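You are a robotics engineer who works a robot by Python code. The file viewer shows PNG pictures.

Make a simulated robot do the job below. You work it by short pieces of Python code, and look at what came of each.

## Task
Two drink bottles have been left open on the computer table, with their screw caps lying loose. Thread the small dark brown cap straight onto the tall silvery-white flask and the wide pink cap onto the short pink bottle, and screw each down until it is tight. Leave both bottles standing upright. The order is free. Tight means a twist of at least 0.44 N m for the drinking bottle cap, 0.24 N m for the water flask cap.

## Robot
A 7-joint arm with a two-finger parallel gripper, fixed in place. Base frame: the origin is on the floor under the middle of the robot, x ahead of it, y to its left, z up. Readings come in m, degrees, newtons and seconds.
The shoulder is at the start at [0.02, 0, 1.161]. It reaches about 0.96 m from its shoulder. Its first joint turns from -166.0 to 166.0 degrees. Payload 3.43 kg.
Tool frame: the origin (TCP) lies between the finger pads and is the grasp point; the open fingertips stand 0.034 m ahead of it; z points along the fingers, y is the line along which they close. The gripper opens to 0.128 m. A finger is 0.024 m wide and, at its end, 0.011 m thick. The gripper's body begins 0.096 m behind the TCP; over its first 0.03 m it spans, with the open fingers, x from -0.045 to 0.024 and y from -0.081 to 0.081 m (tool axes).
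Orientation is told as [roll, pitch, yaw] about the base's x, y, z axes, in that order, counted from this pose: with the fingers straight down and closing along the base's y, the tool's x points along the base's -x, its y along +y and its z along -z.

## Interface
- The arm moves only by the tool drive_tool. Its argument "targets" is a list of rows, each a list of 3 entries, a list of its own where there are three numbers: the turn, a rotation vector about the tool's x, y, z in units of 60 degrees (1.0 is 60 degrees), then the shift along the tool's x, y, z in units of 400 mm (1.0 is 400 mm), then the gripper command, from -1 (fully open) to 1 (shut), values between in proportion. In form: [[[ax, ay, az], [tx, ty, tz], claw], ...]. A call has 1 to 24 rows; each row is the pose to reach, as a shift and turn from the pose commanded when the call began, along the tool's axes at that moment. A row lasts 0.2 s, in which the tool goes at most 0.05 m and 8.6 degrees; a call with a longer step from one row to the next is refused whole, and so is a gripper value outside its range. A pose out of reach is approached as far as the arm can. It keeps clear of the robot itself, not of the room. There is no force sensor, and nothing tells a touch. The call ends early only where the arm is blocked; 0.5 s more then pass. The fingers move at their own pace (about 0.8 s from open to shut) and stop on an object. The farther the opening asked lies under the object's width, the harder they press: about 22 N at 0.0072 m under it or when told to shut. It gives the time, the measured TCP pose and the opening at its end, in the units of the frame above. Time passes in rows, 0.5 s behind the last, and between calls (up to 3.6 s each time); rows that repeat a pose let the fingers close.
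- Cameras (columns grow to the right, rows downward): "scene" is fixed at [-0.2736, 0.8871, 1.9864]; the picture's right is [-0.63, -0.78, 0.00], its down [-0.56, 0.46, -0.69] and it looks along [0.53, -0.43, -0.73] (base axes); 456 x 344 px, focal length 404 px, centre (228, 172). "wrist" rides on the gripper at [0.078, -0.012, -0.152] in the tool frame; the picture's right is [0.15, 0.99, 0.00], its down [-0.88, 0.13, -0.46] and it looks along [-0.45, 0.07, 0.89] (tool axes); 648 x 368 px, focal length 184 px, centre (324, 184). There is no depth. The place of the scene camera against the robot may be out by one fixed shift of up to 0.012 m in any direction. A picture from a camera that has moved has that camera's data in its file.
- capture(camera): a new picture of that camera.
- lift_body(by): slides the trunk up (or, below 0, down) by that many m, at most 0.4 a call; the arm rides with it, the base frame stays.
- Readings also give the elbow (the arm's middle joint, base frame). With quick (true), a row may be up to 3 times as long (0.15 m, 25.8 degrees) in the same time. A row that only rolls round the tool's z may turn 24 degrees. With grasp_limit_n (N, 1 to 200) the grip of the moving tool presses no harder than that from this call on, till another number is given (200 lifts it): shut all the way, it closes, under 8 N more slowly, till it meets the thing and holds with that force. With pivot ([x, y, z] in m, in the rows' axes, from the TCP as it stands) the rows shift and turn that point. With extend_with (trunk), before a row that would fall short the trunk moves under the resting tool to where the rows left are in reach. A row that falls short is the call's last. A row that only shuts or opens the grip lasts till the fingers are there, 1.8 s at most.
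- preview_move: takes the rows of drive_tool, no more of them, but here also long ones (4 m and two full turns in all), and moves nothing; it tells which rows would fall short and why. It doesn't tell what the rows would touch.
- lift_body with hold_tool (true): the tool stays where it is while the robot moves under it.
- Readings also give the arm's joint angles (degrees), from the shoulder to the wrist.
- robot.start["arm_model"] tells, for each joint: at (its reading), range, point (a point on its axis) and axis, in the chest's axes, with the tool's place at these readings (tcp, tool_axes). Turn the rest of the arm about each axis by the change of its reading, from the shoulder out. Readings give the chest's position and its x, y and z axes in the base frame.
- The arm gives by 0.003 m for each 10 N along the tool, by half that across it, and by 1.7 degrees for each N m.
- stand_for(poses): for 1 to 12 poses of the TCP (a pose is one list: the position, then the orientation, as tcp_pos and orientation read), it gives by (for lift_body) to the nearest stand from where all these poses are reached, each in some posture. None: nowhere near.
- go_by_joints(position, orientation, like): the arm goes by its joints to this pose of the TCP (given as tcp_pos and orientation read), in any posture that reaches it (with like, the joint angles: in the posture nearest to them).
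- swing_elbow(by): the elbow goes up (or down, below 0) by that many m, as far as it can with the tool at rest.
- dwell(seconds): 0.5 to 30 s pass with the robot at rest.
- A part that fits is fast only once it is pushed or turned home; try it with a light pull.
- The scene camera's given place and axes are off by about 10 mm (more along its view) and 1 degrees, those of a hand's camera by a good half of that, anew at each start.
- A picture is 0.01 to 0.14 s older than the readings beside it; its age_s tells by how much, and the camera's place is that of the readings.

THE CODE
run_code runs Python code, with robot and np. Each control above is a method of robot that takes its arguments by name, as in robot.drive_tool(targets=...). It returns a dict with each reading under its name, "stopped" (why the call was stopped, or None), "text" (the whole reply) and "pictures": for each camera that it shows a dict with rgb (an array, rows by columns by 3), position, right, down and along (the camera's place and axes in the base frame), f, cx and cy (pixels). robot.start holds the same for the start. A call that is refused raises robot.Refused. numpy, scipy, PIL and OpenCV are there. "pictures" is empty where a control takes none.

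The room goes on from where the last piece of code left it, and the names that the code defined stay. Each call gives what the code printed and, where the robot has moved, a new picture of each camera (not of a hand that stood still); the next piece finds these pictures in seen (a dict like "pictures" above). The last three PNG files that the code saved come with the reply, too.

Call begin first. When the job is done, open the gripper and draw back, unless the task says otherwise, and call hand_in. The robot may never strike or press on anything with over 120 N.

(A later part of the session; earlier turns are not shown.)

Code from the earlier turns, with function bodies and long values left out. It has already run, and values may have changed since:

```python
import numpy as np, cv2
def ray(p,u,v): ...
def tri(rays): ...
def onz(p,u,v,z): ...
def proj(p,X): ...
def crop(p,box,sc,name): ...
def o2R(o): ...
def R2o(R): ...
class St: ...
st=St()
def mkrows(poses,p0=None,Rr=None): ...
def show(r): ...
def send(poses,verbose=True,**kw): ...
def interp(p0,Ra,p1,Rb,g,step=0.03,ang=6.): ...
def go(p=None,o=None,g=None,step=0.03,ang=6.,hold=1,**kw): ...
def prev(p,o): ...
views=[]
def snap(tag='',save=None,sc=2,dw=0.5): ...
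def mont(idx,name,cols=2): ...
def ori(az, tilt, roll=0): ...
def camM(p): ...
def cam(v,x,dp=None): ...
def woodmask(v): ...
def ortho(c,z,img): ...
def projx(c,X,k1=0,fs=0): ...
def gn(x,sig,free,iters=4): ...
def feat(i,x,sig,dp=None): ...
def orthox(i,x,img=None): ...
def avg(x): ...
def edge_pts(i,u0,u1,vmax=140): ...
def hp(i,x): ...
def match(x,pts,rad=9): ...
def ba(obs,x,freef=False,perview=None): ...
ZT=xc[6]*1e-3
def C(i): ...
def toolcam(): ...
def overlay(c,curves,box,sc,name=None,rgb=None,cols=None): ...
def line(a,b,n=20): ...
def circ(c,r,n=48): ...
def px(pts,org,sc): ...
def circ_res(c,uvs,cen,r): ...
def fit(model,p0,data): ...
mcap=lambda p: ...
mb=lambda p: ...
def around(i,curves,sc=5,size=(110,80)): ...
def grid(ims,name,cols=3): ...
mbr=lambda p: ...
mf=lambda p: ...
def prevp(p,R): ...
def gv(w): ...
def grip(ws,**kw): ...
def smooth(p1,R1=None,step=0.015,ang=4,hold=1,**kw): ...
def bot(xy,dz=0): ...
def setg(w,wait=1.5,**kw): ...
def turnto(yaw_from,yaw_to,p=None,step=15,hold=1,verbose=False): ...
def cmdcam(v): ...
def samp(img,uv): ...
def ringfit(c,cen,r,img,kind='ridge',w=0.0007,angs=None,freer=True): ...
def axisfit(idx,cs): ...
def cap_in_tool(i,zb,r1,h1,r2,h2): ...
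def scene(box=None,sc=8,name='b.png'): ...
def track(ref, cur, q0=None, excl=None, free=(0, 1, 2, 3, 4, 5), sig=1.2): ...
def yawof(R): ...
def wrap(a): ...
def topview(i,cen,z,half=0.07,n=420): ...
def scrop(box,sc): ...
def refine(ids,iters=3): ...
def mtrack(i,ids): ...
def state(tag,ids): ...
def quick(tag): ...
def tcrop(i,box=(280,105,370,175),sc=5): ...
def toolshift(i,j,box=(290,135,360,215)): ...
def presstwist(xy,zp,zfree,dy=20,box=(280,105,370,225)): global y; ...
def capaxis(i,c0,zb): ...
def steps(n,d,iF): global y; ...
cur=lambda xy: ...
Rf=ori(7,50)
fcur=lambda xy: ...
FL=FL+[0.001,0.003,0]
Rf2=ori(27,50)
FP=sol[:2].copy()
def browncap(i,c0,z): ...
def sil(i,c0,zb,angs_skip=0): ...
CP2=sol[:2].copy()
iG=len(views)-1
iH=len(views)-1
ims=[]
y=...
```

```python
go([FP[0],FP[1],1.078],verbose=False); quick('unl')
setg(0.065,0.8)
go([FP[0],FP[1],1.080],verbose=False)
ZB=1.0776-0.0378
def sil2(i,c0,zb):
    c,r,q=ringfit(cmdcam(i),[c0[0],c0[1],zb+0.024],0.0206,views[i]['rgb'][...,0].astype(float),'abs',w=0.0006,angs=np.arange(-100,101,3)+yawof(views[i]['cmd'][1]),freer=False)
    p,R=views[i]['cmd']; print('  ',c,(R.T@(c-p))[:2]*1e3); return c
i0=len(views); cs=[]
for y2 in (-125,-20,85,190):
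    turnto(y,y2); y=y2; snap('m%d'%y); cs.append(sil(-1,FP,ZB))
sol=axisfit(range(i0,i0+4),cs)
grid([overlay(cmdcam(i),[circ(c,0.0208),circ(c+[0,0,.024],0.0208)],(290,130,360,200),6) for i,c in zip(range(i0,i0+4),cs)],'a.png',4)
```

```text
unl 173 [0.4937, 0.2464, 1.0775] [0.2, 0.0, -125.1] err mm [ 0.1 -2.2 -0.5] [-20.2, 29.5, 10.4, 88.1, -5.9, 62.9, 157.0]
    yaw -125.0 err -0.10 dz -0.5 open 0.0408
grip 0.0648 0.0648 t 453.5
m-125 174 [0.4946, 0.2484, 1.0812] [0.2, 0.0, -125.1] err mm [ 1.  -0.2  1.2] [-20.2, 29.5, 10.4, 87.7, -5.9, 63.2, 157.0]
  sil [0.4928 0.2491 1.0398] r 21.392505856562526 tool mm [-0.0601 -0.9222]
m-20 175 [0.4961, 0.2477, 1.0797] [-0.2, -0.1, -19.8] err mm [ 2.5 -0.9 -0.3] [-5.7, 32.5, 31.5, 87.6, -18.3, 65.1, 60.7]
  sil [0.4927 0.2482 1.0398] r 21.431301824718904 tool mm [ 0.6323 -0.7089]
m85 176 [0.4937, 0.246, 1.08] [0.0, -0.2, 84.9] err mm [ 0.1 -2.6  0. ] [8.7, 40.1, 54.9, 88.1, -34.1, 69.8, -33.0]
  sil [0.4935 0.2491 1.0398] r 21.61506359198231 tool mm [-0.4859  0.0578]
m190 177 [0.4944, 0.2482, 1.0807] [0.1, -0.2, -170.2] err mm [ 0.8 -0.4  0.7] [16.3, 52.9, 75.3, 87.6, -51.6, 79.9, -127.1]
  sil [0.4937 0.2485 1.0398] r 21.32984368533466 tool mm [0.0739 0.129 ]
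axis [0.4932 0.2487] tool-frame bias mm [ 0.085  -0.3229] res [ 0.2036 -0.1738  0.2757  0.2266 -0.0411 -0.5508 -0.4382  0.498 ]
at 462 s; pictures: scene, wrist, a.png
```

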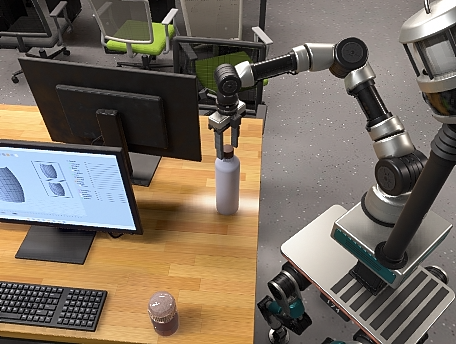

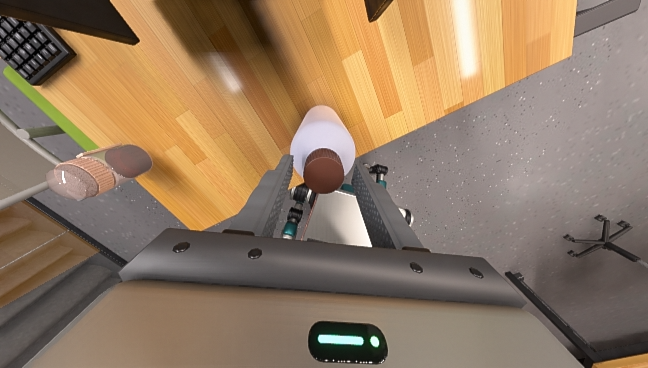

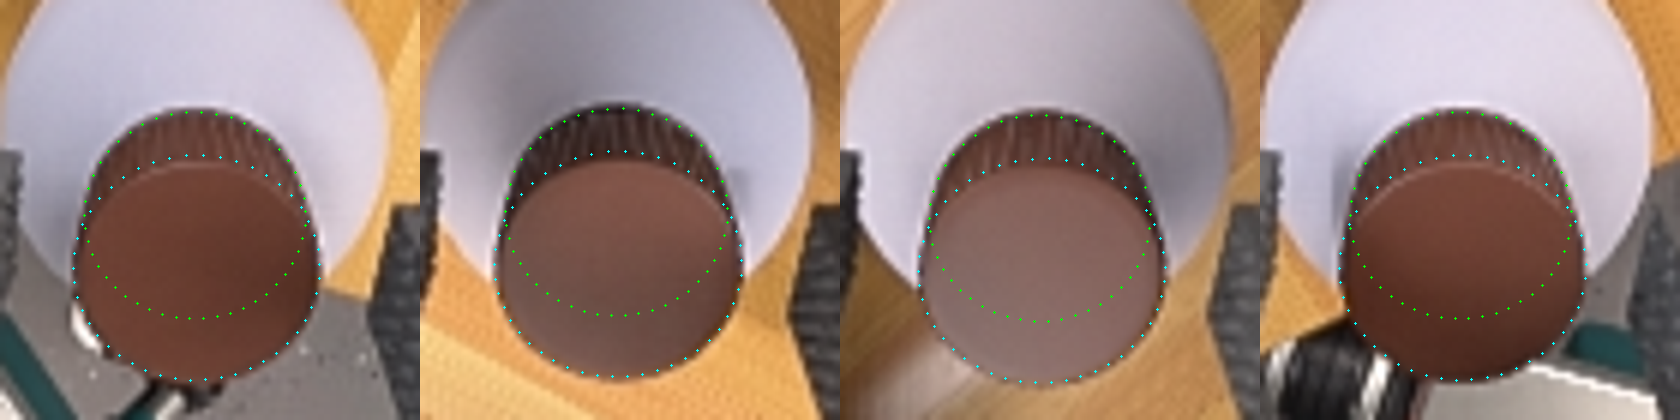

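```python
FP2=np.array([0.4934,0.2487])
go([FP2[0],FP2[1],1.080],verbose=False)
setg(0.0,2.5); quick('g'); iF=len(views)-1
go([FP2[0],FP2[1],1.070],step=0.003,verbose=False); quick('press'); print(track(iF,-1,[0,0,9,0,0,0]))
def rsteps(n,d,step=4):
    global y
    for k in range(n):
        r=turnto(y,y-d,step=step,hold=1); y-=d
        e=wrap(r['orientation'][2]-y); print('y',y,'err %.1f'%e,r['orientation'][:2],np.round((np.array(r['tcp_pos'])-st.p)*1e3,1),r['opening'])
        if e>1.0: break
rsteps(12,8)
snap('s'); grid([tcrop(iF,(280,100,370,200),7),tcrop(-1,(280,100,370,200),7)],'a.png',2)
```

```text
grip 0.0403 0.0403 t 466.2
g 178 [0.4945, 0.248, 1.0807] [0.1, -0.2, -170.2] err mm [ 1.1 -0.7  0.7] [16.3, 52.9, 75.3, 87.6, -51.6, 79.9, -127.1]
    yaw -170.0 err -0.20 dz 0.7 open 0.0403
press 179 [0.4941, 0.2483, 1.0807] [0.2, 0.3, -170.1] err mm [ 0.7 -0.4 10.7] [16.1, 52.8, 75.1, 87.6, -51.7, 79.7, -127.0]
    yaw -170.0 err -0.10 dz 10.7 open 0.0403
[-0.1794  0.3035  9.9641 -0.0214 -0.2384  0.0607]
y 182 err 0.6 [-0.2, 0.5] [-0.5 -0.3  9.8] 0.0403
y 174 err 0.7 [-0.1, 0.3] [-0.1 -0.2  9.6] 0.0403
y 166 err 0.6 [-0.2, 0.3] [ 1.6 -1.2  9.9] 0.0403
y 158 err 0.5 [-0.2, 0.2] [ 1.8 -1.3  9.8] 0.0406
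y 150 err 0.3 [-0.2, 0.3] [ 1.2 -0.8  9.6] 0.0406
y 142 err 0.9 [-0.3, 0.1] [ 1.6 -0.9  9.5] 0.0406
y 134 err 0.8 [-0.4, 0.2] [ 1.3 -1.   9.4] 0.0406
y 126 err 0.9 [-0.2, 0.1] [ 1.5  0.  10.1] 0.0406
y 118 err 0.8 [-0.3, 0.2] [ 1.3 -0.1 10. ] 0.0406
y 110 err 0.7 [-0.4, 0.1] [1.  0.2 9.9] 0.0406
y 102 err 0.7 [-0.2, 0.0] [ 1.6 -0.1  9.8] 0.0406
y 94 err 0.6 [-0.5, -0.1] [ 1.1 -0.1  9.7] 0.0406
s 180 [0.4945, 0.2486, 1.0797] [-0.5, 0.0, 94.5] err mm [ 1.1 -0.1  9.7] [9.2, 41.2, 56.7, 87.9, -35.9, 70.3, -41.3]
at 479 s; pictures: scene, wrist, a.png
```

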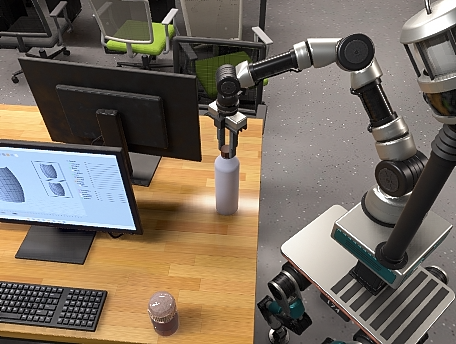

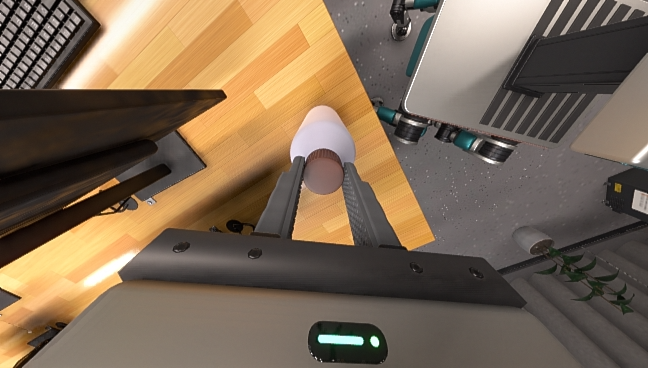

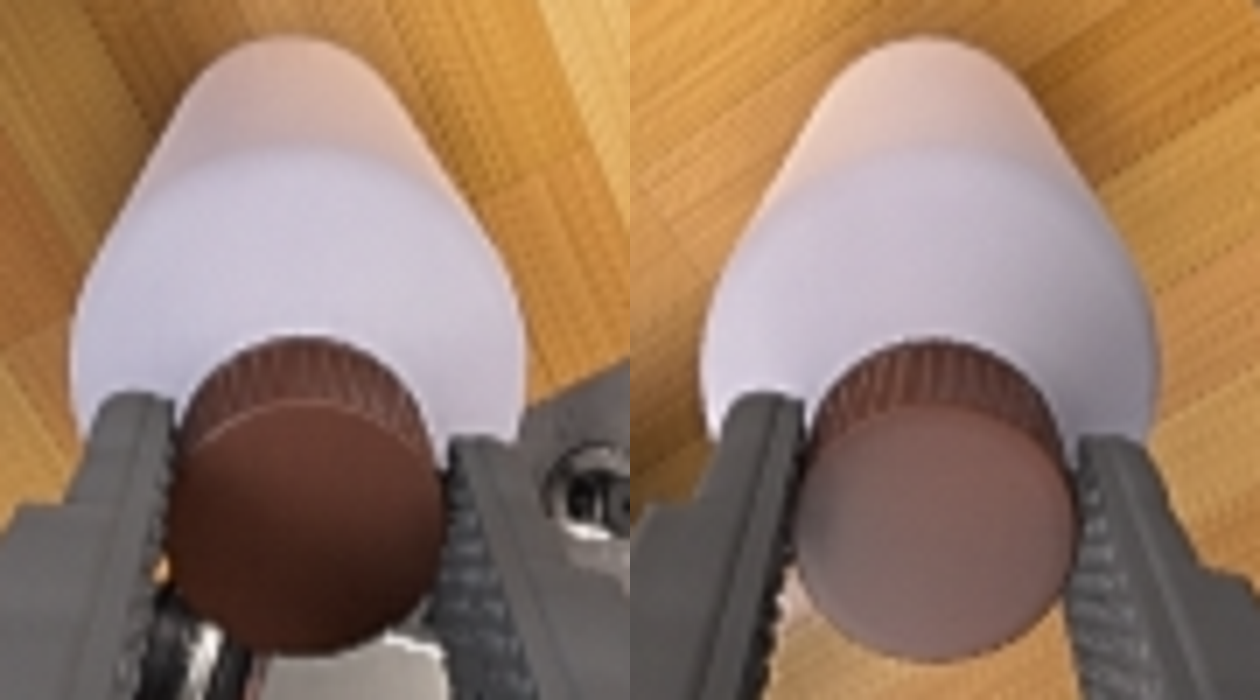

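```python
rsteps(3,3,3); snap('L'); iL=len(views)-1; sA=scrop((205,135,255,225),8)
go([FP2[0],FP2[1],1.082],step=0.003,verbose=False); quick('unl')
q=track(len(views)-1,iL,[0,0,9,0,0,0.6]); print('loaded vs free',q,'F %.0f N  T %.2f Nm'%(q[2]/0.3,q[5]/1.7))
go([FP2[0],FP2[1],1.090],step=0.003,verbose=False); quick('pull'); sB=scrop((205,135,255,225),8); iP=len(views)-1
go([FP2[0],FP2[1],1.079],step=0.002,verbose=False); quick('down')
grid([tcrop(iL,(280,100,370,200),6),tcrop(iP,(280,100,370,200),6),tcrop(-1,(280,100,370,200),6)],'a.png',3); grid([sA,sB],'b.png',2)
```

```text
y 91 err 0.7 [-0.4, -0.2] [ 1.3 -0.3  8.8] 0.0406
y 88 err 0.8 [-0.3, -0.2] [1.7 0.4 8.9] 0.0406
y 85 err 0.6 [-0.3, -0.1] [1.3 0.5 8.5] 0.0406
L 181 [0.4947, 0.2492, 1.0785] [-0.3, -0.1, 85.5] err mm [1.3 0.5 8.5] [8.0, 40.2, 54.4, 87.7, -34.3, 69.6, -33.3]
unl 182 [0.4946, 0.2475, 1.079] [0.0, 0.2, 84.8] err mm [ 1.2 -1.2 -3. ] [8.6, 40.5, 55.5, 87.9, -34.9, 70.3, -32.4]
    yaw 85.0 err -0.20 dz -3.0 open 0.0406
loaded vs free [ 0.6521  1.615  11.4645  0.2115 -0.3552  0.4338] F 38 N  T 0.26 Nm
pull 183 [0.4946, 0.2472, 1.0886] [0.0, 0.2, 84.8] err mm [ 1.2 -1.5 -1.4] [8.7, 39.9, 55.8, 87.0, -34.2, 71.4, -32.9]
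    yaw 85.0 err -0.20 dz -1.4 open 0.0406
down 184 [0.4943, 0.2475, 1.0787] [-0.1, 0.3, 84.9] err mm [ 0.9 -1.2 -0.3] [8.5, 40.4, 55.2, 87.8, -34.8, 70.2, -32.5]
    yaw 85.0 err -0.10 dz -0.3 open 0.0406
at 488 s; pictures: scene, wrist, a.png, b.png
```

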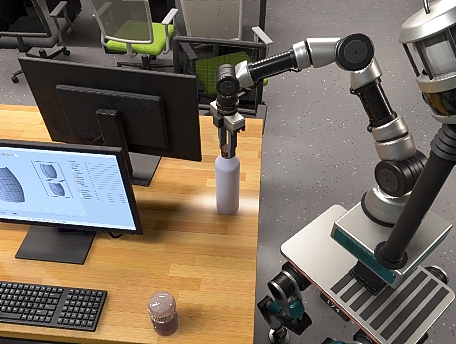

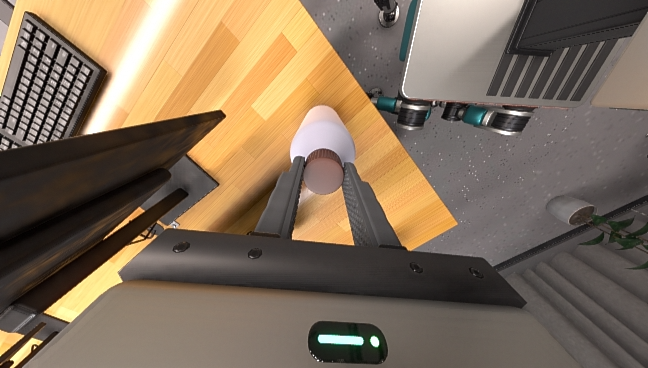

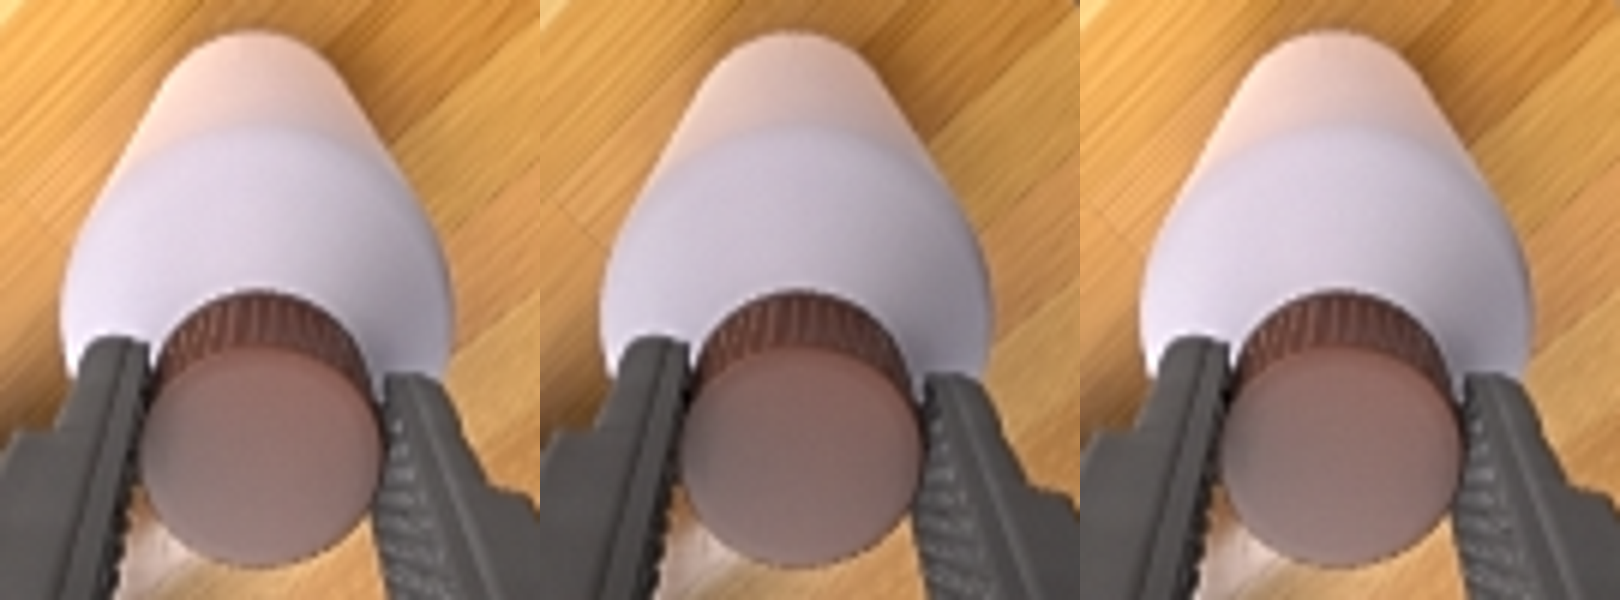

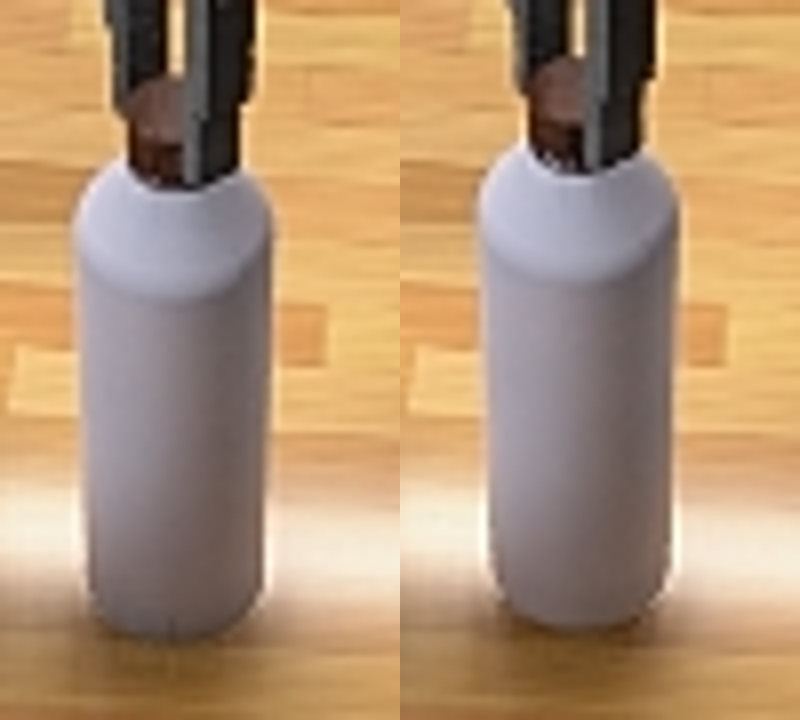

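```python
print('vs pull',track(iP,iL,[0,0,9,0,0,0.6]))
setg(0.065,0.8); go([FP2[0],FP2[1],1.0815],verbose=False)
i0=len(views); cs=[]
for y2 in (85,175,-5,85):
    turnto(y,y2); y=y2; snap('m%d'%y); cs.append(sil(-1,FP,ZB))
sol=axisfit(range(i0,i0+4),cs); FP3=sol[:2].copy()
turnto(y,75,[FP3[0],FP3[1],1.0815]); y=75
setg(0.0,2.5); quick('g'); iF=len(views)-1
zp=1.0815-0.0128
go([FP3[0],FP3[1],zp],step=0.003,verbose=False); quick('press'); print(track(iF,-1,[0,0,12,0,0,0]))
steps(7,3,iF); iL=len(views)-1
go([FP3[0],FP3[1],1.086],step=0.004,verbose=False); quick('unl')
q=track(len(views)-1,iL,[0,0,12,0,0,0.6]); print('loaded vs free',q,'T %.2f Nm'%(q[5]/1.7))
grid([tcrop(iF,(280,100,370,200),6),tcrop(iL,(280,100,370,200),6),tcrop(-1,(280,100,370,200),6)],'a.png',3)
```

```text
vs pull [ 0.534   1.4231  9.5465  0.1949 -0.2987  0.4243]
grip 0.0654 0.0654 t 489.3
m85 185 [0.4944, 0.2473, 1.082] [-0.1, 0.3, 84.9] err mm [ 1.  -1.4  0.5] [8.5, 40.2, 55.3, 87.7, -34.6, 70.5, -32.6]
  sil [0.4932 0.2471 1.0398] r 21.50378613566013 tool mm [1.6162 0.0568]
m175 186 [0.4952, 0.2476, 1.0811] [0.3, 0.0, 174.8] err mm [ 1.8 -1.1 -0.4] [15.7, 51.1, 73.1, 87.8, -49.5, 78.5, -113.2]
  sil [0.4938 0.2474 1.0398] r 21.37675705152835 tool mm [0.5341 1.2176]
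m-5 187 [0.4949, 0.2464, 1.0817] [0.0, -0.1, -4.8] err mm [ 1.5 -2.3  0.2] [-2.8, 33.1, 35.3, 87.9, -20.2, 65.5, 47.0]
  sil [0.4921 0.2486 1.0398] r 21.300684709061176 tool mm [ 1.2669 -0.2094]
m85 188 [0.494, 0.2476, 1.0816] [0.2, 0.0, 84.8] err mm [ 0.6 -1.1  0.1] [8.5, 40.2, 55.1, 87.6, -34.0, 70.4, -33.0]
  sil [0.4934 0.2468 1.0398] r 21.56348837772904 tool mm [ 1.8606 -0.2017]
axis [0.4933 0.248 ] tool-frame bias mm [0.942  0.1898] res [-0.1914 -0.0643  0.3782  0.2408  0.2408 -0.3782 -0.4276  0.2017]
grip 0.0407 0.0407 t 502.7
g 189 [0.4935, 0.2466, 1.0809] [0.2, 0.1, 75.0] err mm [ 0.2 -1.4 -0.6] [7.5, 39.1, 52.8, 87.8, -32.2, 69.5, -24.5]
    yaw 75.0 err 0.00 dz -0.6 open 0.0407
press 190 [0.4934, 0.2468, 1.0807] [0.0, -0.1, 74.9] err mm [ 0.1 -1.2 12. ] [7.2, 39.1, 52.5, 87.7, -32.4, 69.3, -24.3]
    yaw 75.0 err -0.10 dz 12.0 open 0.0407
[-0.3532  0.0132 12.7204 -0.0001 -0.3535 -0.0064]
st 191 [0.4943, 0.2472, 1.0808] [-0.3, -0.2, 72.6] err mm [ 1.  -0.8 12.1] [6.9, 38.7, 51.9, 88.0, -32.0, 68.8, -22.1]
     y 72 read 0.6 vis [-0.8544  0.439  12.5587  0.1206 -0.6051  0.6687] open 0.0408
st 192 [0.4925, 0.2482, 1.0817] [-0.3, 0.0, 69.7] err mm [-0.8  0.2 13. ] [7.0, 39.0, 52.4, 88.0, -32.6, 69.0, -18.6]
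     y 69 read 0.7 vis [-1.7786  1.1919 12.4946  0.0165 -0.6152  0.7856] open 0.0407
st 193 [0.493, 0.2486, 1.0815] [-0.2, -0.5, 66.8] err mm [-0.3  0.6 12.8] [7.0, 38.7, 52.0, 88.2, -31.9, 68.4, -16.2]
     y 66 read 0.8 vis [-1.0289  1.8141 12.1831  0.4082 -0.6399  0.8537] open 0.0407
st 194 [0.4943, 0.2491, 1.0799] [-0.3, -0.5, 63.9] err mm [ 1.   1.1 11.2] [6.4, 38.4, 51.2, 88.1, -31.5, 68.1, -13.6]
     y 63 read 0.9 vis [-1.0349  2.245  12.1166  0.3793 -0.7785  0.9895] open 0.0408
st 195 [0.4946, 0.2487, 1.0798] [-0.2, -0.6, 60.8] err mm [ 1.3  0.7 11.1] [6.1, 38.1, 50.5, 88.1, -30.9, 67.9, -10.9]
     y 60 read 0.8 vis [-1.1283  1.0743 12.1437  0.5367 -0.7665  0.878 ] open 0.0407
st 196 [0.4941, 0.2481, 1.0802] [-0.2, -0.6, 57.8] err mm [ 0.8  0.1 11.5] [5.8, 37.8, 49.8, 88.2, -30.4, 67.7, -8.3]
     y 57 read 0.8 vis [-0.3237  1.4177 12.0277  0.4496 -0.8135  0.8782] open 0.0407
st 197 [0.4941, 0.2481, 1.0801] [-0.3, -0.5, 54.8] err mm [ 0.8  0.1 11.4] [5.3, 37.5, 48.9, 88.2, -29.9, 67.5, -5.6]
     y 54 read 0.8 vis [-1.034   0.7181 12.0247  0.4675 -0.877   0.9372] open 0.0407
unl 198 [0.4952, 0.2466, 1.0831] [0.0, 0.0, 54.0] err mm [ 1.9 -1.4 -2.9] [5.2, 37.1, 48.7, 87.8, -29.2, 68.4, -5.3]
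    yaw 54.0 err 0.00 dz -2.9 open 0.0407
loaded vs free [-0.4021  0.6228 13.8375  0.3547 -0.5311  0.8851] T 0.52 Nm
at 512 s; pictures: scene, wrist, a.png
```

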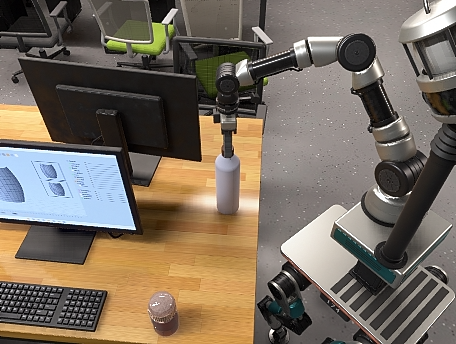

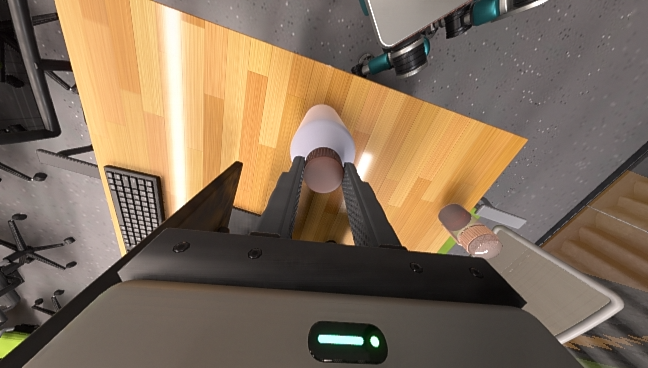

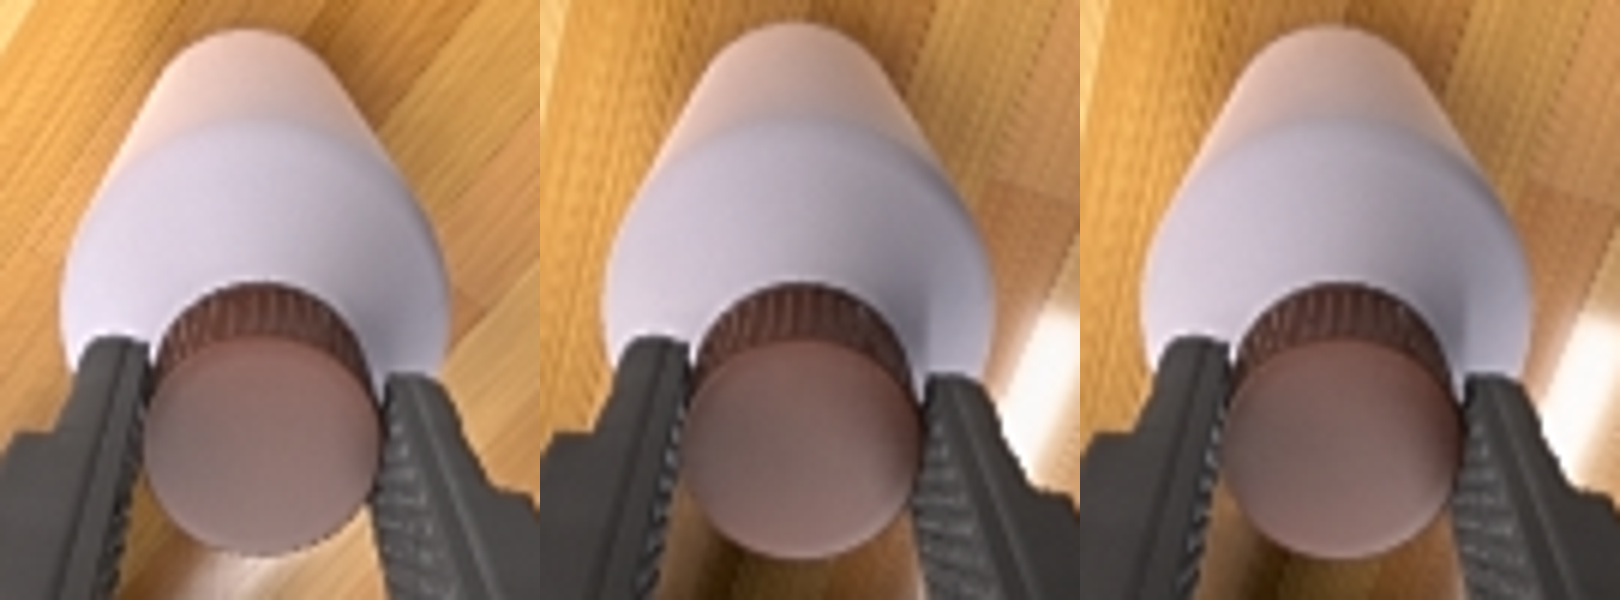

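```python
go([FP3[0],FP3[1],1.0805],step=0.002,verbose=False)
setg(0.065,0.8); go([FP3[0],FP3[1],1.080],verbose=False)
i0=len(views); cs=[]
for y2 in (54,-36,54,144):
    turnto(y,y2); y=y2; snap('m%d'%y); cs.append(sil(-1,FP,ZB))
sol=axisfit(range(i0,i0+4),cs); FP4=sol[:2].copy()
go([FP4[0],FP4[1],1.080],verbose=False)
setg(0.0,2.5); quick('g'); iF=len(views)-1
go([FP4[0],FP4[1],1.0745],step=0.003,verbose=False); quick('press'); iA=len(views)-1
rsteps(9,20,5); snap('end')
grid([tcrop(iA,(285,130,365,200),10),tcrop(-1,(285,130,365,200),10)],'a.png',2)
```

```text
grip 0.0645 0.0645 t 514.6
m54 199 [0.4929, 0.248, 1.0793] [-0.1, -0.3, 54.0] err mm [-0.4  0.  -0.7] [5.1, 37.1, 48.5, 88.4, -29.4, 67.6, -5.1]
  sil [0.4937 0.2464 1.0398] r 21.4059879007566 tool mm [ 0.9646 -1.2611]
m-36 200 [0.4939, 0.2456, 1.0809] [0.0, 0.1, -35.9] err mm [ 0.6 -2.4  0.9] [-7.4, 31.7, 28.5, 88.0, -16.1, 64.5, 75.2]
  sil [0.4933 0.2478 1.0398] r 21.408988465646082 tool mm [-0.1012 -0.1698]
m54 201 [0.4937, 0.2464, 1.0801] [-0.1, 0.0, 53.9] err mm [ 0.4 -1.6  0.1] [5.4, 37.5, 49.0, 88.0, -29.7, 68.3, -5.0]
  sil [0.493  0.2471 1.0398] r 21.22496546965509 tool mm [ 0.8936 -0.2596]
m144 202 [0.4946, 0.2464, 1.0794] [-0.1, 0.1, 144.0] err mm [ 1.3 -1.6 -0.6] [14.0, 46.4, 66.6, 88.3, -43.7, 74.5, -85.7]
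  sil [0.494  0.2483 1.0398] r 21.396670336745593 tool mm [ 0.4078 -0.7067]
axis [0.4935 0.2477] tool-frame bias mm [ 0.5014 -0.4608] res [-0.1979  0.6179 -0.4812 -0.1085  0.5707 -0.0282  0.1085 -0.4812]
grip 0.0403 0.0403 t 526.9
g 203 [0.4946, 0.2462, 1.0795] [-0.1, 0.2, 143.8] err mm [ 1.1 -1.5 -0.5] [14.1, 46.3, 66.7, 88.5, -43.7, 74.3, -85.6]
    yaw 144.0 err -0.20 dz -0.5 open 0.0403
press 204 [0.494, 0.2465, 1.081] [-0.1, 0.3, 143.8] err mm [ 0.5 -1.2  6.5] [13.8, 46.4, 66.5, 88.2, -43.8, 74.4, -85.6]
    yaw 144.0 err -0.20 dz 6.5 open 0.0403
y 124 err 0.6 [-0.2, 0.2] [ 0.3 -1.1  6.5] 0.0403
y 104 err 0.1 [-0.2, 0.2] [ 0.5 -1.2  6.5] 0.0403
y 84 err 0.4 [-0.2, 0.0] [-0.5 -2.9  5.9] 0.0403
y 64 err 0.3 [-0.3, -0.2] [ 1.6 -0.9  4.9] 0.0403
y 44 err 0.1 [-0.2, -0.2] [ 0.9 -1.3  5.8] 0.0403
y 24 err 0.5 [-0.2, -0.4] [ 0.1 -2.1  4.9] 0.0403
y 4 err 0.6 [0.0, -0.3] [ 0.9 -1.3  5.2] 0.0403
y -16 err 0.2 [0.2, -0.3] [ 1.5 -1.9  5.6] 0.0403
y -36 err 0.3 [0.1, -0.4] [ 0.1 -2.4  5.6] 0.0403
end 205 [0.4936, 0.2453, 1.0801] [0.1, -0.3, -35.8] err mm [ 0.1 -2.4  5.6] [-6.8, 31.7, 29.3, 88.4, -16.9, 64.1, 75.6]
at 540 s; pictures: scene, wrist, a.png
```

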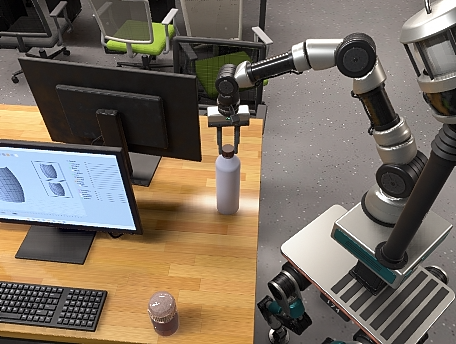

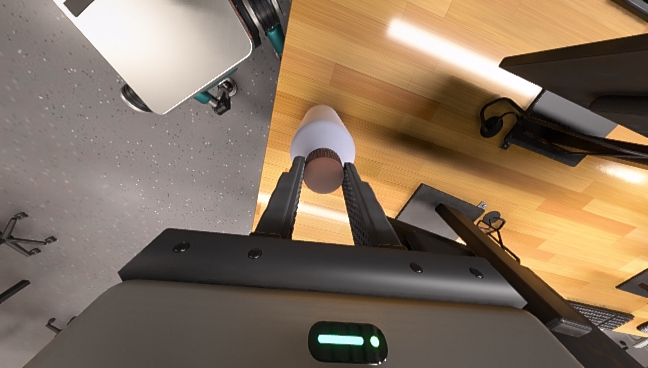

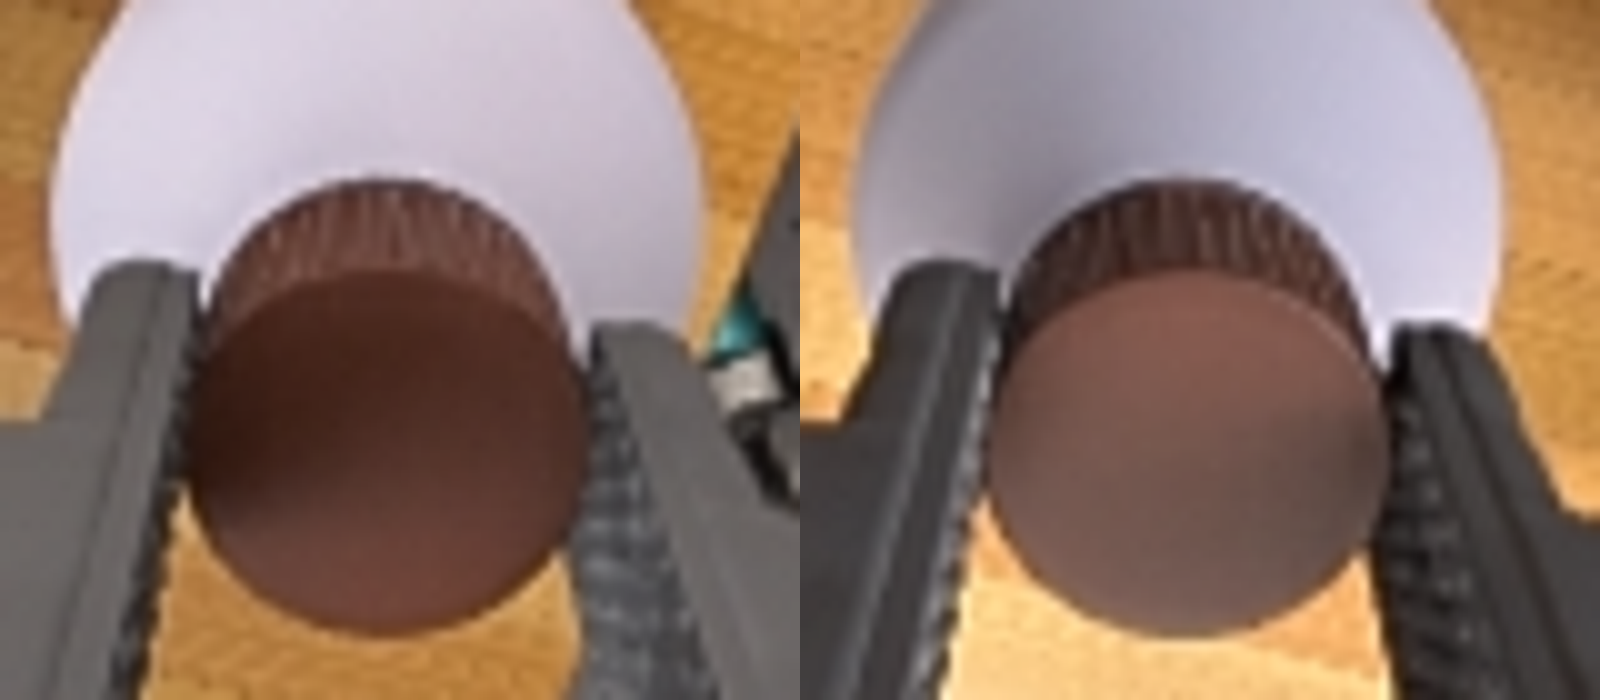

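```python
def fwidth(i):
    im=views[i]['rgb'].astype(float); d=im[...,2]-im[...,0]; out=[]
    for v in (146,149,152):
        r=d[v]; e=[]
        for a,b,sg in ((284,298,1),(349,362,-1)):
            g=np.diff(r[a:b])*sg; g=np.clip(g-0.15*g.max(),0,None); e.append(a+1+(g*np.arange(len(g))).sum()/g.sum())
        out.append(e[1]-e[0])
    return np.round(out,2)
for i in (164,165,168,172,179,180,204,205): print(i,views[i]['tag'],fwidth(i))
go([FP4[0],FP4[1],1.080],step=0.002,verbose=False)
setg(0.065,0.8); go([FP4[0],FP4[1],1.081],verbose=False)
i0=len(views); cs=[]
for y2 in (-36,54,144,54):
    turnto(y,y2); y=y2; snap('m%d'%y); cs.append(sil(-1,FP,ZB))
sol=axisfit(range(i0,i0+4),cs); FP5=sol[:2].copy()
go([FP5[0],FP5[1],1.081],verbose=False)
setg(0.0,2.5); quick('g'); iF=len(views)-1
go([FP5[0],FP5[1],1.081-0.0125],step=0.003,verbose=False); quick('press'); print(track(iF,-1,[0,0,12,0,0,0]))
steps(7,3,iF); iL=len(views)-1
go([FP5[0],FP5[1],1.0805],step=0.004,verbose=False); quick('unl')
grid([tcrop(iF,(280,100,370,200),6),tcrop(iL,(280,100,370,200),6),tcrop(-1,(280,100,370,200),6)],'a.png',3)
```

```text
164 z1.077 [64.7 65.3 65.3]
165 t155 [64.83 65.45 65.24]
168 t35 [64.59 65.48 65.6 ]
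172 t-125 [64.89 65.57 65.73]
179 press [64.52 65.26 65.42]
180 s [64.43 65.38 65.81]
204 press [64.77 65.58 65.59]
205 end [64.66 65.37 65.51]
grip 0.0655 0.0655 t 542.7
m-36 206 [0.4946, 0.2457, 1.0808] [-0.1, -0.2, -36.1] err mm [ 1.1 -2.  -0.2] [-6.9, 31.8, 29.3, 88.0, -16.7, 64.6, 75.8]
  sil [0.493  0.2462 1.0398] r 21.49459755370472 tool mm [-0.5407 -1.4507]
m54 207 [0.4943, 0.2456, 1.0799] [-0.1, -0.1, 54.0] err mm [ 0.8 -2.1 -1.1] [4.9, 37.0, 47.9, 88.0, -28.8, 67.8, -5.8]
  sil [0.4928 0.2463 1.0398] r 21.345058697907085 tool mm [ 1.5594 -0.297 ]
m144 208 [0.4938, 0.2474, 1.0799] [0.1, -0.1, 143.8] err mm [ 0.3 -0.3 -1.1] [13.7, 46.5, 66.4, 87.9, -43.5, 74.8, -85.7]
  sil [0.4942 0.2462 1.0398] r 21.44335106981135 tool mm [1.518  0.7566]
m54 209 [0.493, 0.2471, 1.0808] [0.1, -0.1, 54.2] err mm [-0.5 -0.6 -0.2] [4.8, 37.0, 47.8, 88.0, -28.6, 67.8, -5.9]
  sil [0.4932 0.2459 1.0398] r 21.406293607396112 tool mm [ 1.6434 -0.907 ]
axis [0.4934 0.2464] tool-frame bias mm [ 0.4917 -0.0889] res [-0.0613  0.3599  0.4327 -0.3625 -0.3599 -0.0613 -0.0115  0.064 ]
grip 0.0407 0.0407 t 554.7
g 210 [0.4946, 0.2465, 1.0812] [0.2, -0.1, 54.2] err mm [1.2 0.1 0.2] [5.0, 36.9, 47.8, 88.1, -28.6, 67.8, -6.1]
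    yaw 54.0 err 0.20 dz 0.2 open 0.0407
press 211 [0.4946, 0.2466, 1.081] [-0.1, -0.2, 54.1] err mm [ 1.2  0.2 12.5] [4.8, 37.0, 47.6, 88.1, -28.7, 67.5, -6.0]
    yaw 54.0 err 0.10 dz 12.5 open 0.0407
[-0.8838 -0.674  12.4002  0.1457 -0.333   0.0213]
st 212 [0.4936, 0.2458, 1.0804] [-0.1, -0.2, 51.5] err mm [ 0.2 -0.6 11.9] [5.1, 37.3, 48.3, 88.2, -29.4, 67.6, -2.8]
     y 51 read 0.5 vis [-0.668   0.2294 12.2822 -0.0239 -0.4619  0.4603] open 0.0407
st 213 [0.4938, 0.2461, 1.0804] [-0.3, -0.3, 48.9] err mm [ 0.4 -0.3 11.9] [4.6, 37.0, 47.6, 88.2, -29.1, 67.4, -0.5]
     y 48 read 0.9 vis [-0.6378  0.2607 12.2717 -0.0914 -0.5179  0.9611] open 0.0407
st 214 [0.4948, 0.2455, 1.0795] [-0.2, -0.2, 45.6] err mm [ 1.4 -0.9 11. ] [4.3, 36.8, 46.9, 88.1, -28.4, 67.2, 2.3]
     y 45 read 0.6 vis [ 0.2188  0.2716 12.1886  0.0375 -0.4419  0.5877] open 0.0407
st 215 [0.4949, 0.2465, 1.0797] [-0.3, -0.2, 42.7] err mm [ 1.5  0.1 11.2] [3.9, 36.5, 46.1, 88.1, -28.0, 67.0, 4.8]
     y 42 read 0.7 vis [ 0.5068 -0.4407 12.1177 -0.0432 -0.5168  0.6628] open 0.0406
st 216 [0.495, 0.2466, 1.0796] [-0.2, -0.2, 39.8] err mm [ 1.6  0.2 11.1] [3.4, 36.4, 45.4, 87.9, -27.4, 67.0, 7.2]
     y 39 read 0.8 vis [ 0.2737 -0.6849 12.1235  0.0283 -0.374   0.831 ] open 0.0406
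st 217 [0.4947, 0.2467, 1.0795] [-0.2, -0.6, 36.5] err mm [ 1.3  0.3 11. ] [3.1, 35.9, 44.7, 88.4, -26.8, 66.4, 10.2]
     y 36 read 0.5 vis [ 0.1521 -0.3179 11.7923  0.1344 -0.6376  0.6029] open 0.0406
st 218 [0.4952, 0.2464, 1.0799] [0.0, -0.7, 33.8] err mm [ 1.8  0.  11.4] [2.7, 35.7, 43.9, 88.3, -26.3, 66.2, 12.7]
     y 33 read 0.8 vis [ 0.4547  0.2261 11.7858  0.2087 -0.6491  0.658 ] open 0.0406
unl 219 [0.4945, 0.2454, 1.0797] [0.0, -0.5, 33.0] err mm [ 1.1 -1.  -0.8] [2.9, 35.2, 43.8, 88.8, -25.9, 66.0, 13.1]
    yaw 33.0 err 0.00 dz -0.8 open 0.0406
at 563 s; pictures: scene, wrist, a.png
```

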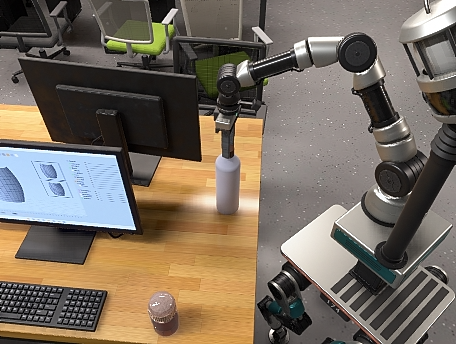

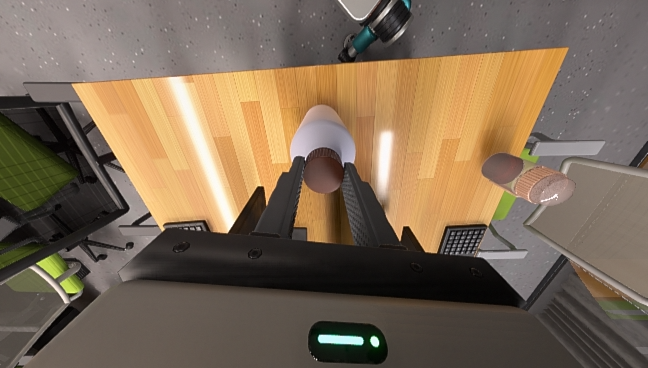

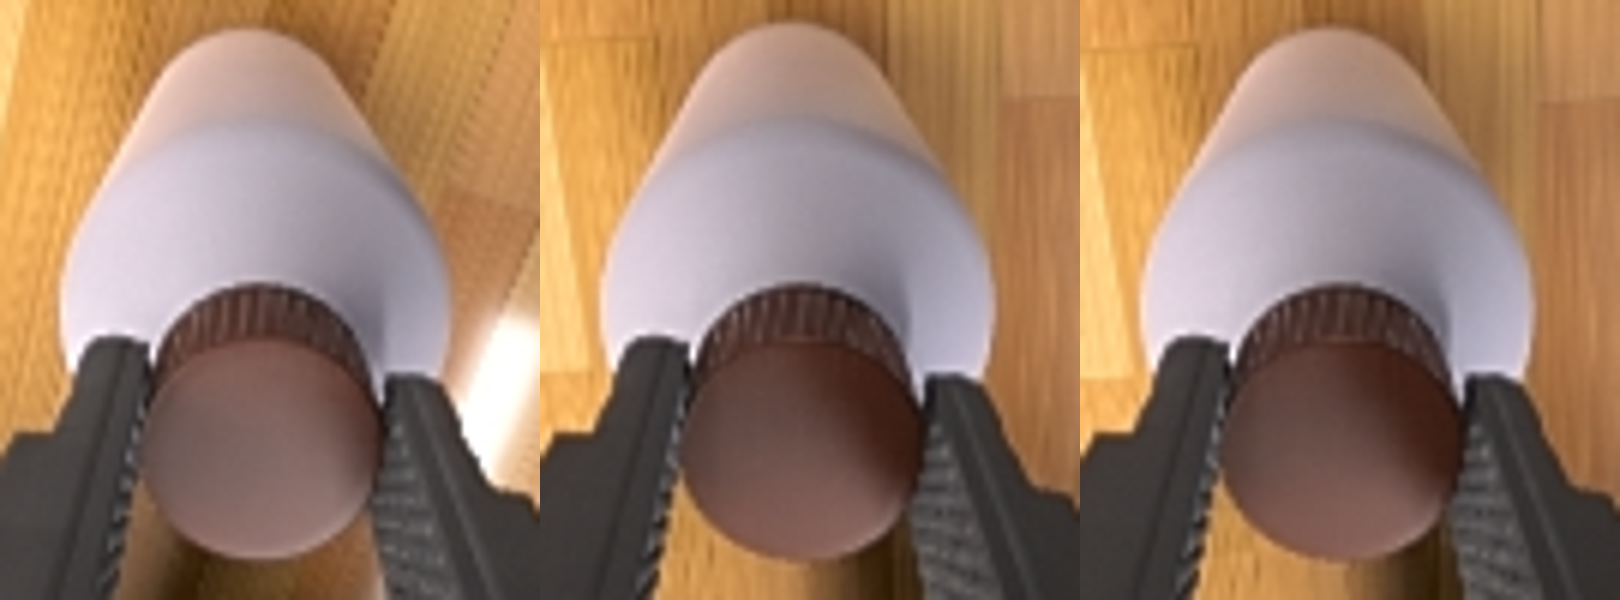

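```python
setg(0.128,1.0)
smooth([FP5[0],FP5[1],1.135],ori(27,0),step=0.02,verbose=False)
r=robot.lift_body(by=-0.10,hold_tool=True); show(r); print(r['chest position'])
W3=np.array([FP5[0],FP5[1],ZT]); Pw=W3+[0,0,0.209]
smooth(Pw-Rf2[:,2]*0.03+[0,0,0.155],Rf2,step=0.02,ang=5); snap('s1')
smooth(Pw-Rf2[:,2]*0.03+[0,0,0.065],step=0.02); snap('s2')
cc=[circ(W3+[0,0,0.283],0.0205),circ(W3+[0,0,0.3085],0.018),circ(W3+[0,0,0.209],0.0445)]
grid([overlay(cmdcam(-2),cc,(280,40,380,160),6),overlay(cmdcam(-1),cc,(270,120,370,240),6),tcrop(-1,(270,120,370,240),6)],'a.png',3)
```

```text
grip 0.1275 0.1275 t 565.0
t 568.8 p [0.4958, 0.2428, 1.1352] o [-0.1, 0.0, 26.9] open 0.1275 q [1.2, 29.9, 46.1, 69.7, -21.2, 88.6, 14.3] stop None
[0.0002, -0.0009, 1.06]
t 572.3 p [0.473, 0.233, 1.1334] o [-0.2, -49.9, 27.3] open 0.1275 q [13.5, -9.5, 37.0, 124.3, 27.1, 14.6, -24.7] stop None
s1 220 [0.4728, 0.2332, 1.1333] [-0.3, -49.9, 27.4] err mm [-0.2 -2.7 -1.9] [13.6, -9.5, 37.1, 124.4, 27.0, 14.6, -24.6]
t 575.3 p [0.4728, 0.2355, 1.0445] o [-0.6, -49.9, 27.4] open 0.1275 q [2.8, 0.8, 30.8, 132.8, 20.5, -3.5, -20.4] stop None
s2 221 [0.4728, 0.2355, 1.0444] [-0.5, -49.8, 27.2] err mm [-0.2 -0.4 -0.8] [2.9, 0.8, 30.8, 132.8, 20.5, -3.5, -20.4]
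at 576 s; pictures: scene, wrist, a.png
```

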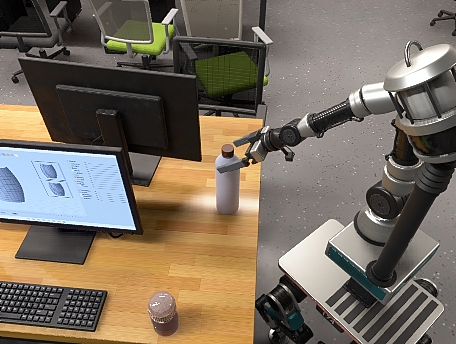

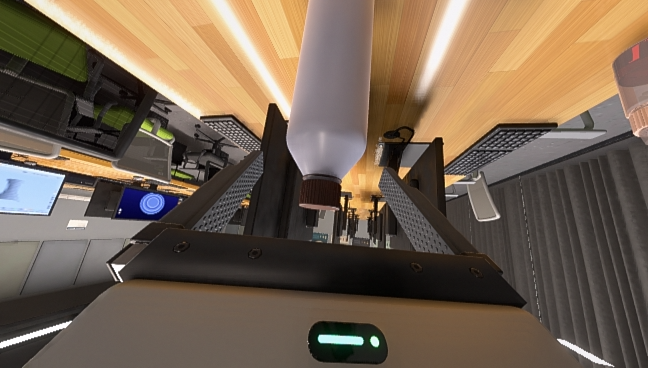

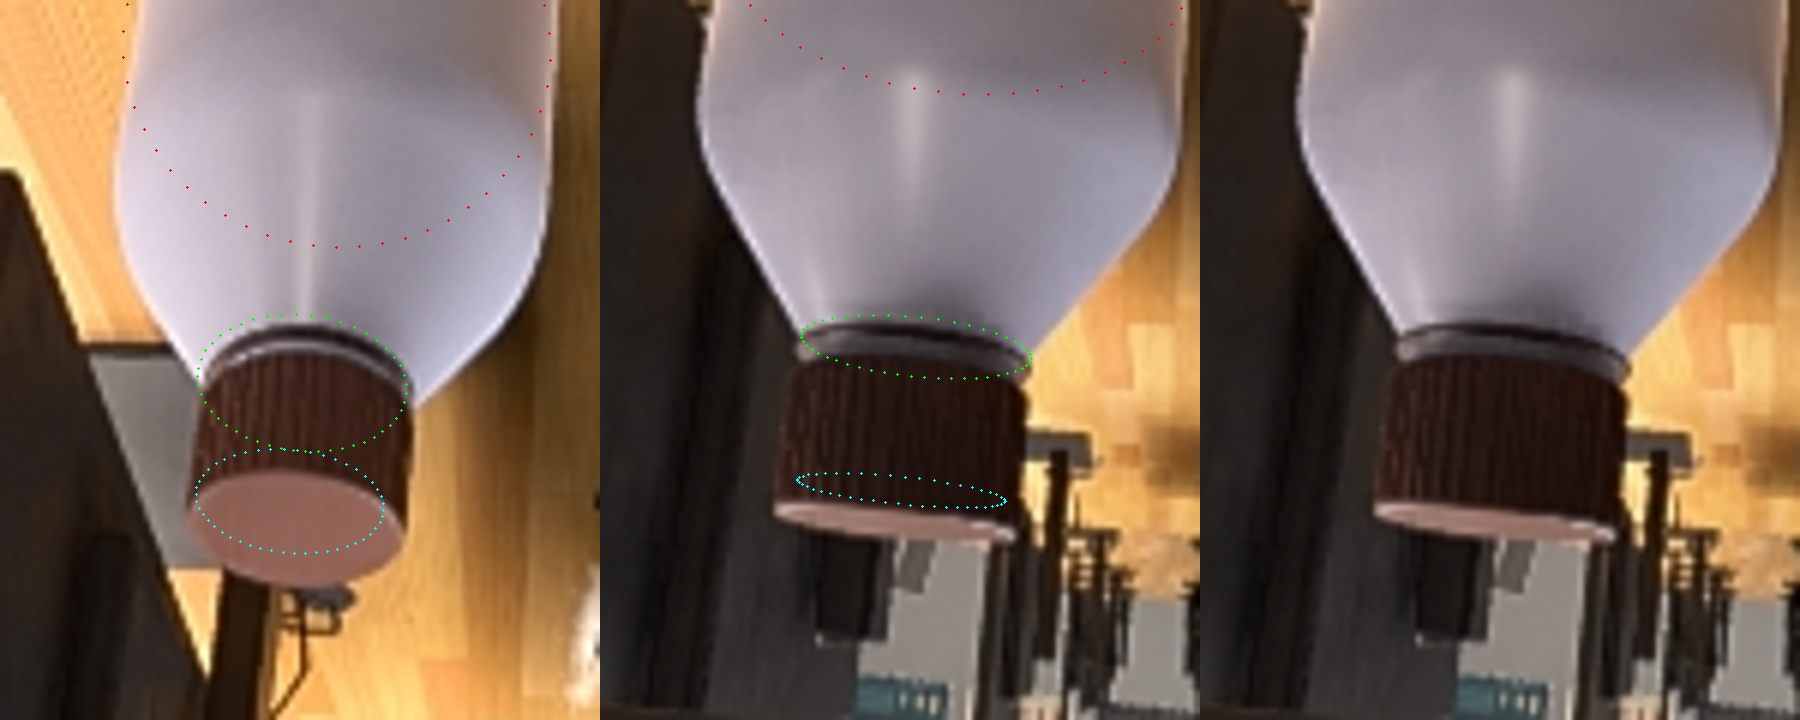

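```python
smooth(Pw-Rf2[:,2]*0.02+[0,0,0.02],step=0.015,verbose=False)
smooth(Pw,step=0.01)
setg(0.096,0.8); setg(0.0,2.5); snap('g'); n0=len(views)-1
smooth(Pw+[0,0,0.014],step=0.004,verbose=False); snap('lift')
smooth([0.62,0.09,Pw[2]+0.014],Rf,step=0.014,ang=2,verbose=False)
Pe=np.array([FL[0]-0.002,FL[1],Pw[2]])
smooth(Pe+[0,0,0.014],step=0.014); snap('there')
grid([tcrop(i,(240,0,420,260),3) for i in range(n0,n0+3)],'a.png',3)
```

```text
t 578.9 p [0.4941, 0.2455, 0.9596] o [-0.3, -49.8, 27.4] open 0.1275 q [-1.7, 16.6, 28.3, 133.4, 20.0, -19.5, -23.9] stop None
grip 0.0956 0.0956 t 580.2
grip 0.0853 0.0853 t 583.7
g 222 [0.4941, 0.2455, 0.9597] [-0.3, -49.8, 27.4] err mm [ 0.7 -0.9 -1.3] [-1.8, 16.6, 28.2, 133.4, 20.0, -19.5, -24.0]
lift 223 [0.4941, 0.244, 0.9738] [-0.4, -49.8, 27.3] err mm [ 0.7 -2.4 -1.2] [-1.7, 14.3, 28.0, 132.8, 20.6, -16.7, -24.0]
t 594.6 p [0.7389, 0.0815, 0.9746] o [-0.5, -49.7, 7.4] open 0.0853 q [-6.3, 35.7, 0.0, 93.9, 28.6, 0.8, -29.4] stop None
there 224 [0.7389, 0.0814, 0.9745] [-0.5, -49.7, 7.4] err mm [-0.  -1.6 -0.5] [-6.3, 35.7, 0.1, 93.9, 28.6, 0.8, -29.4]
at 595 s; pictures: scene, wrist, a.png
```

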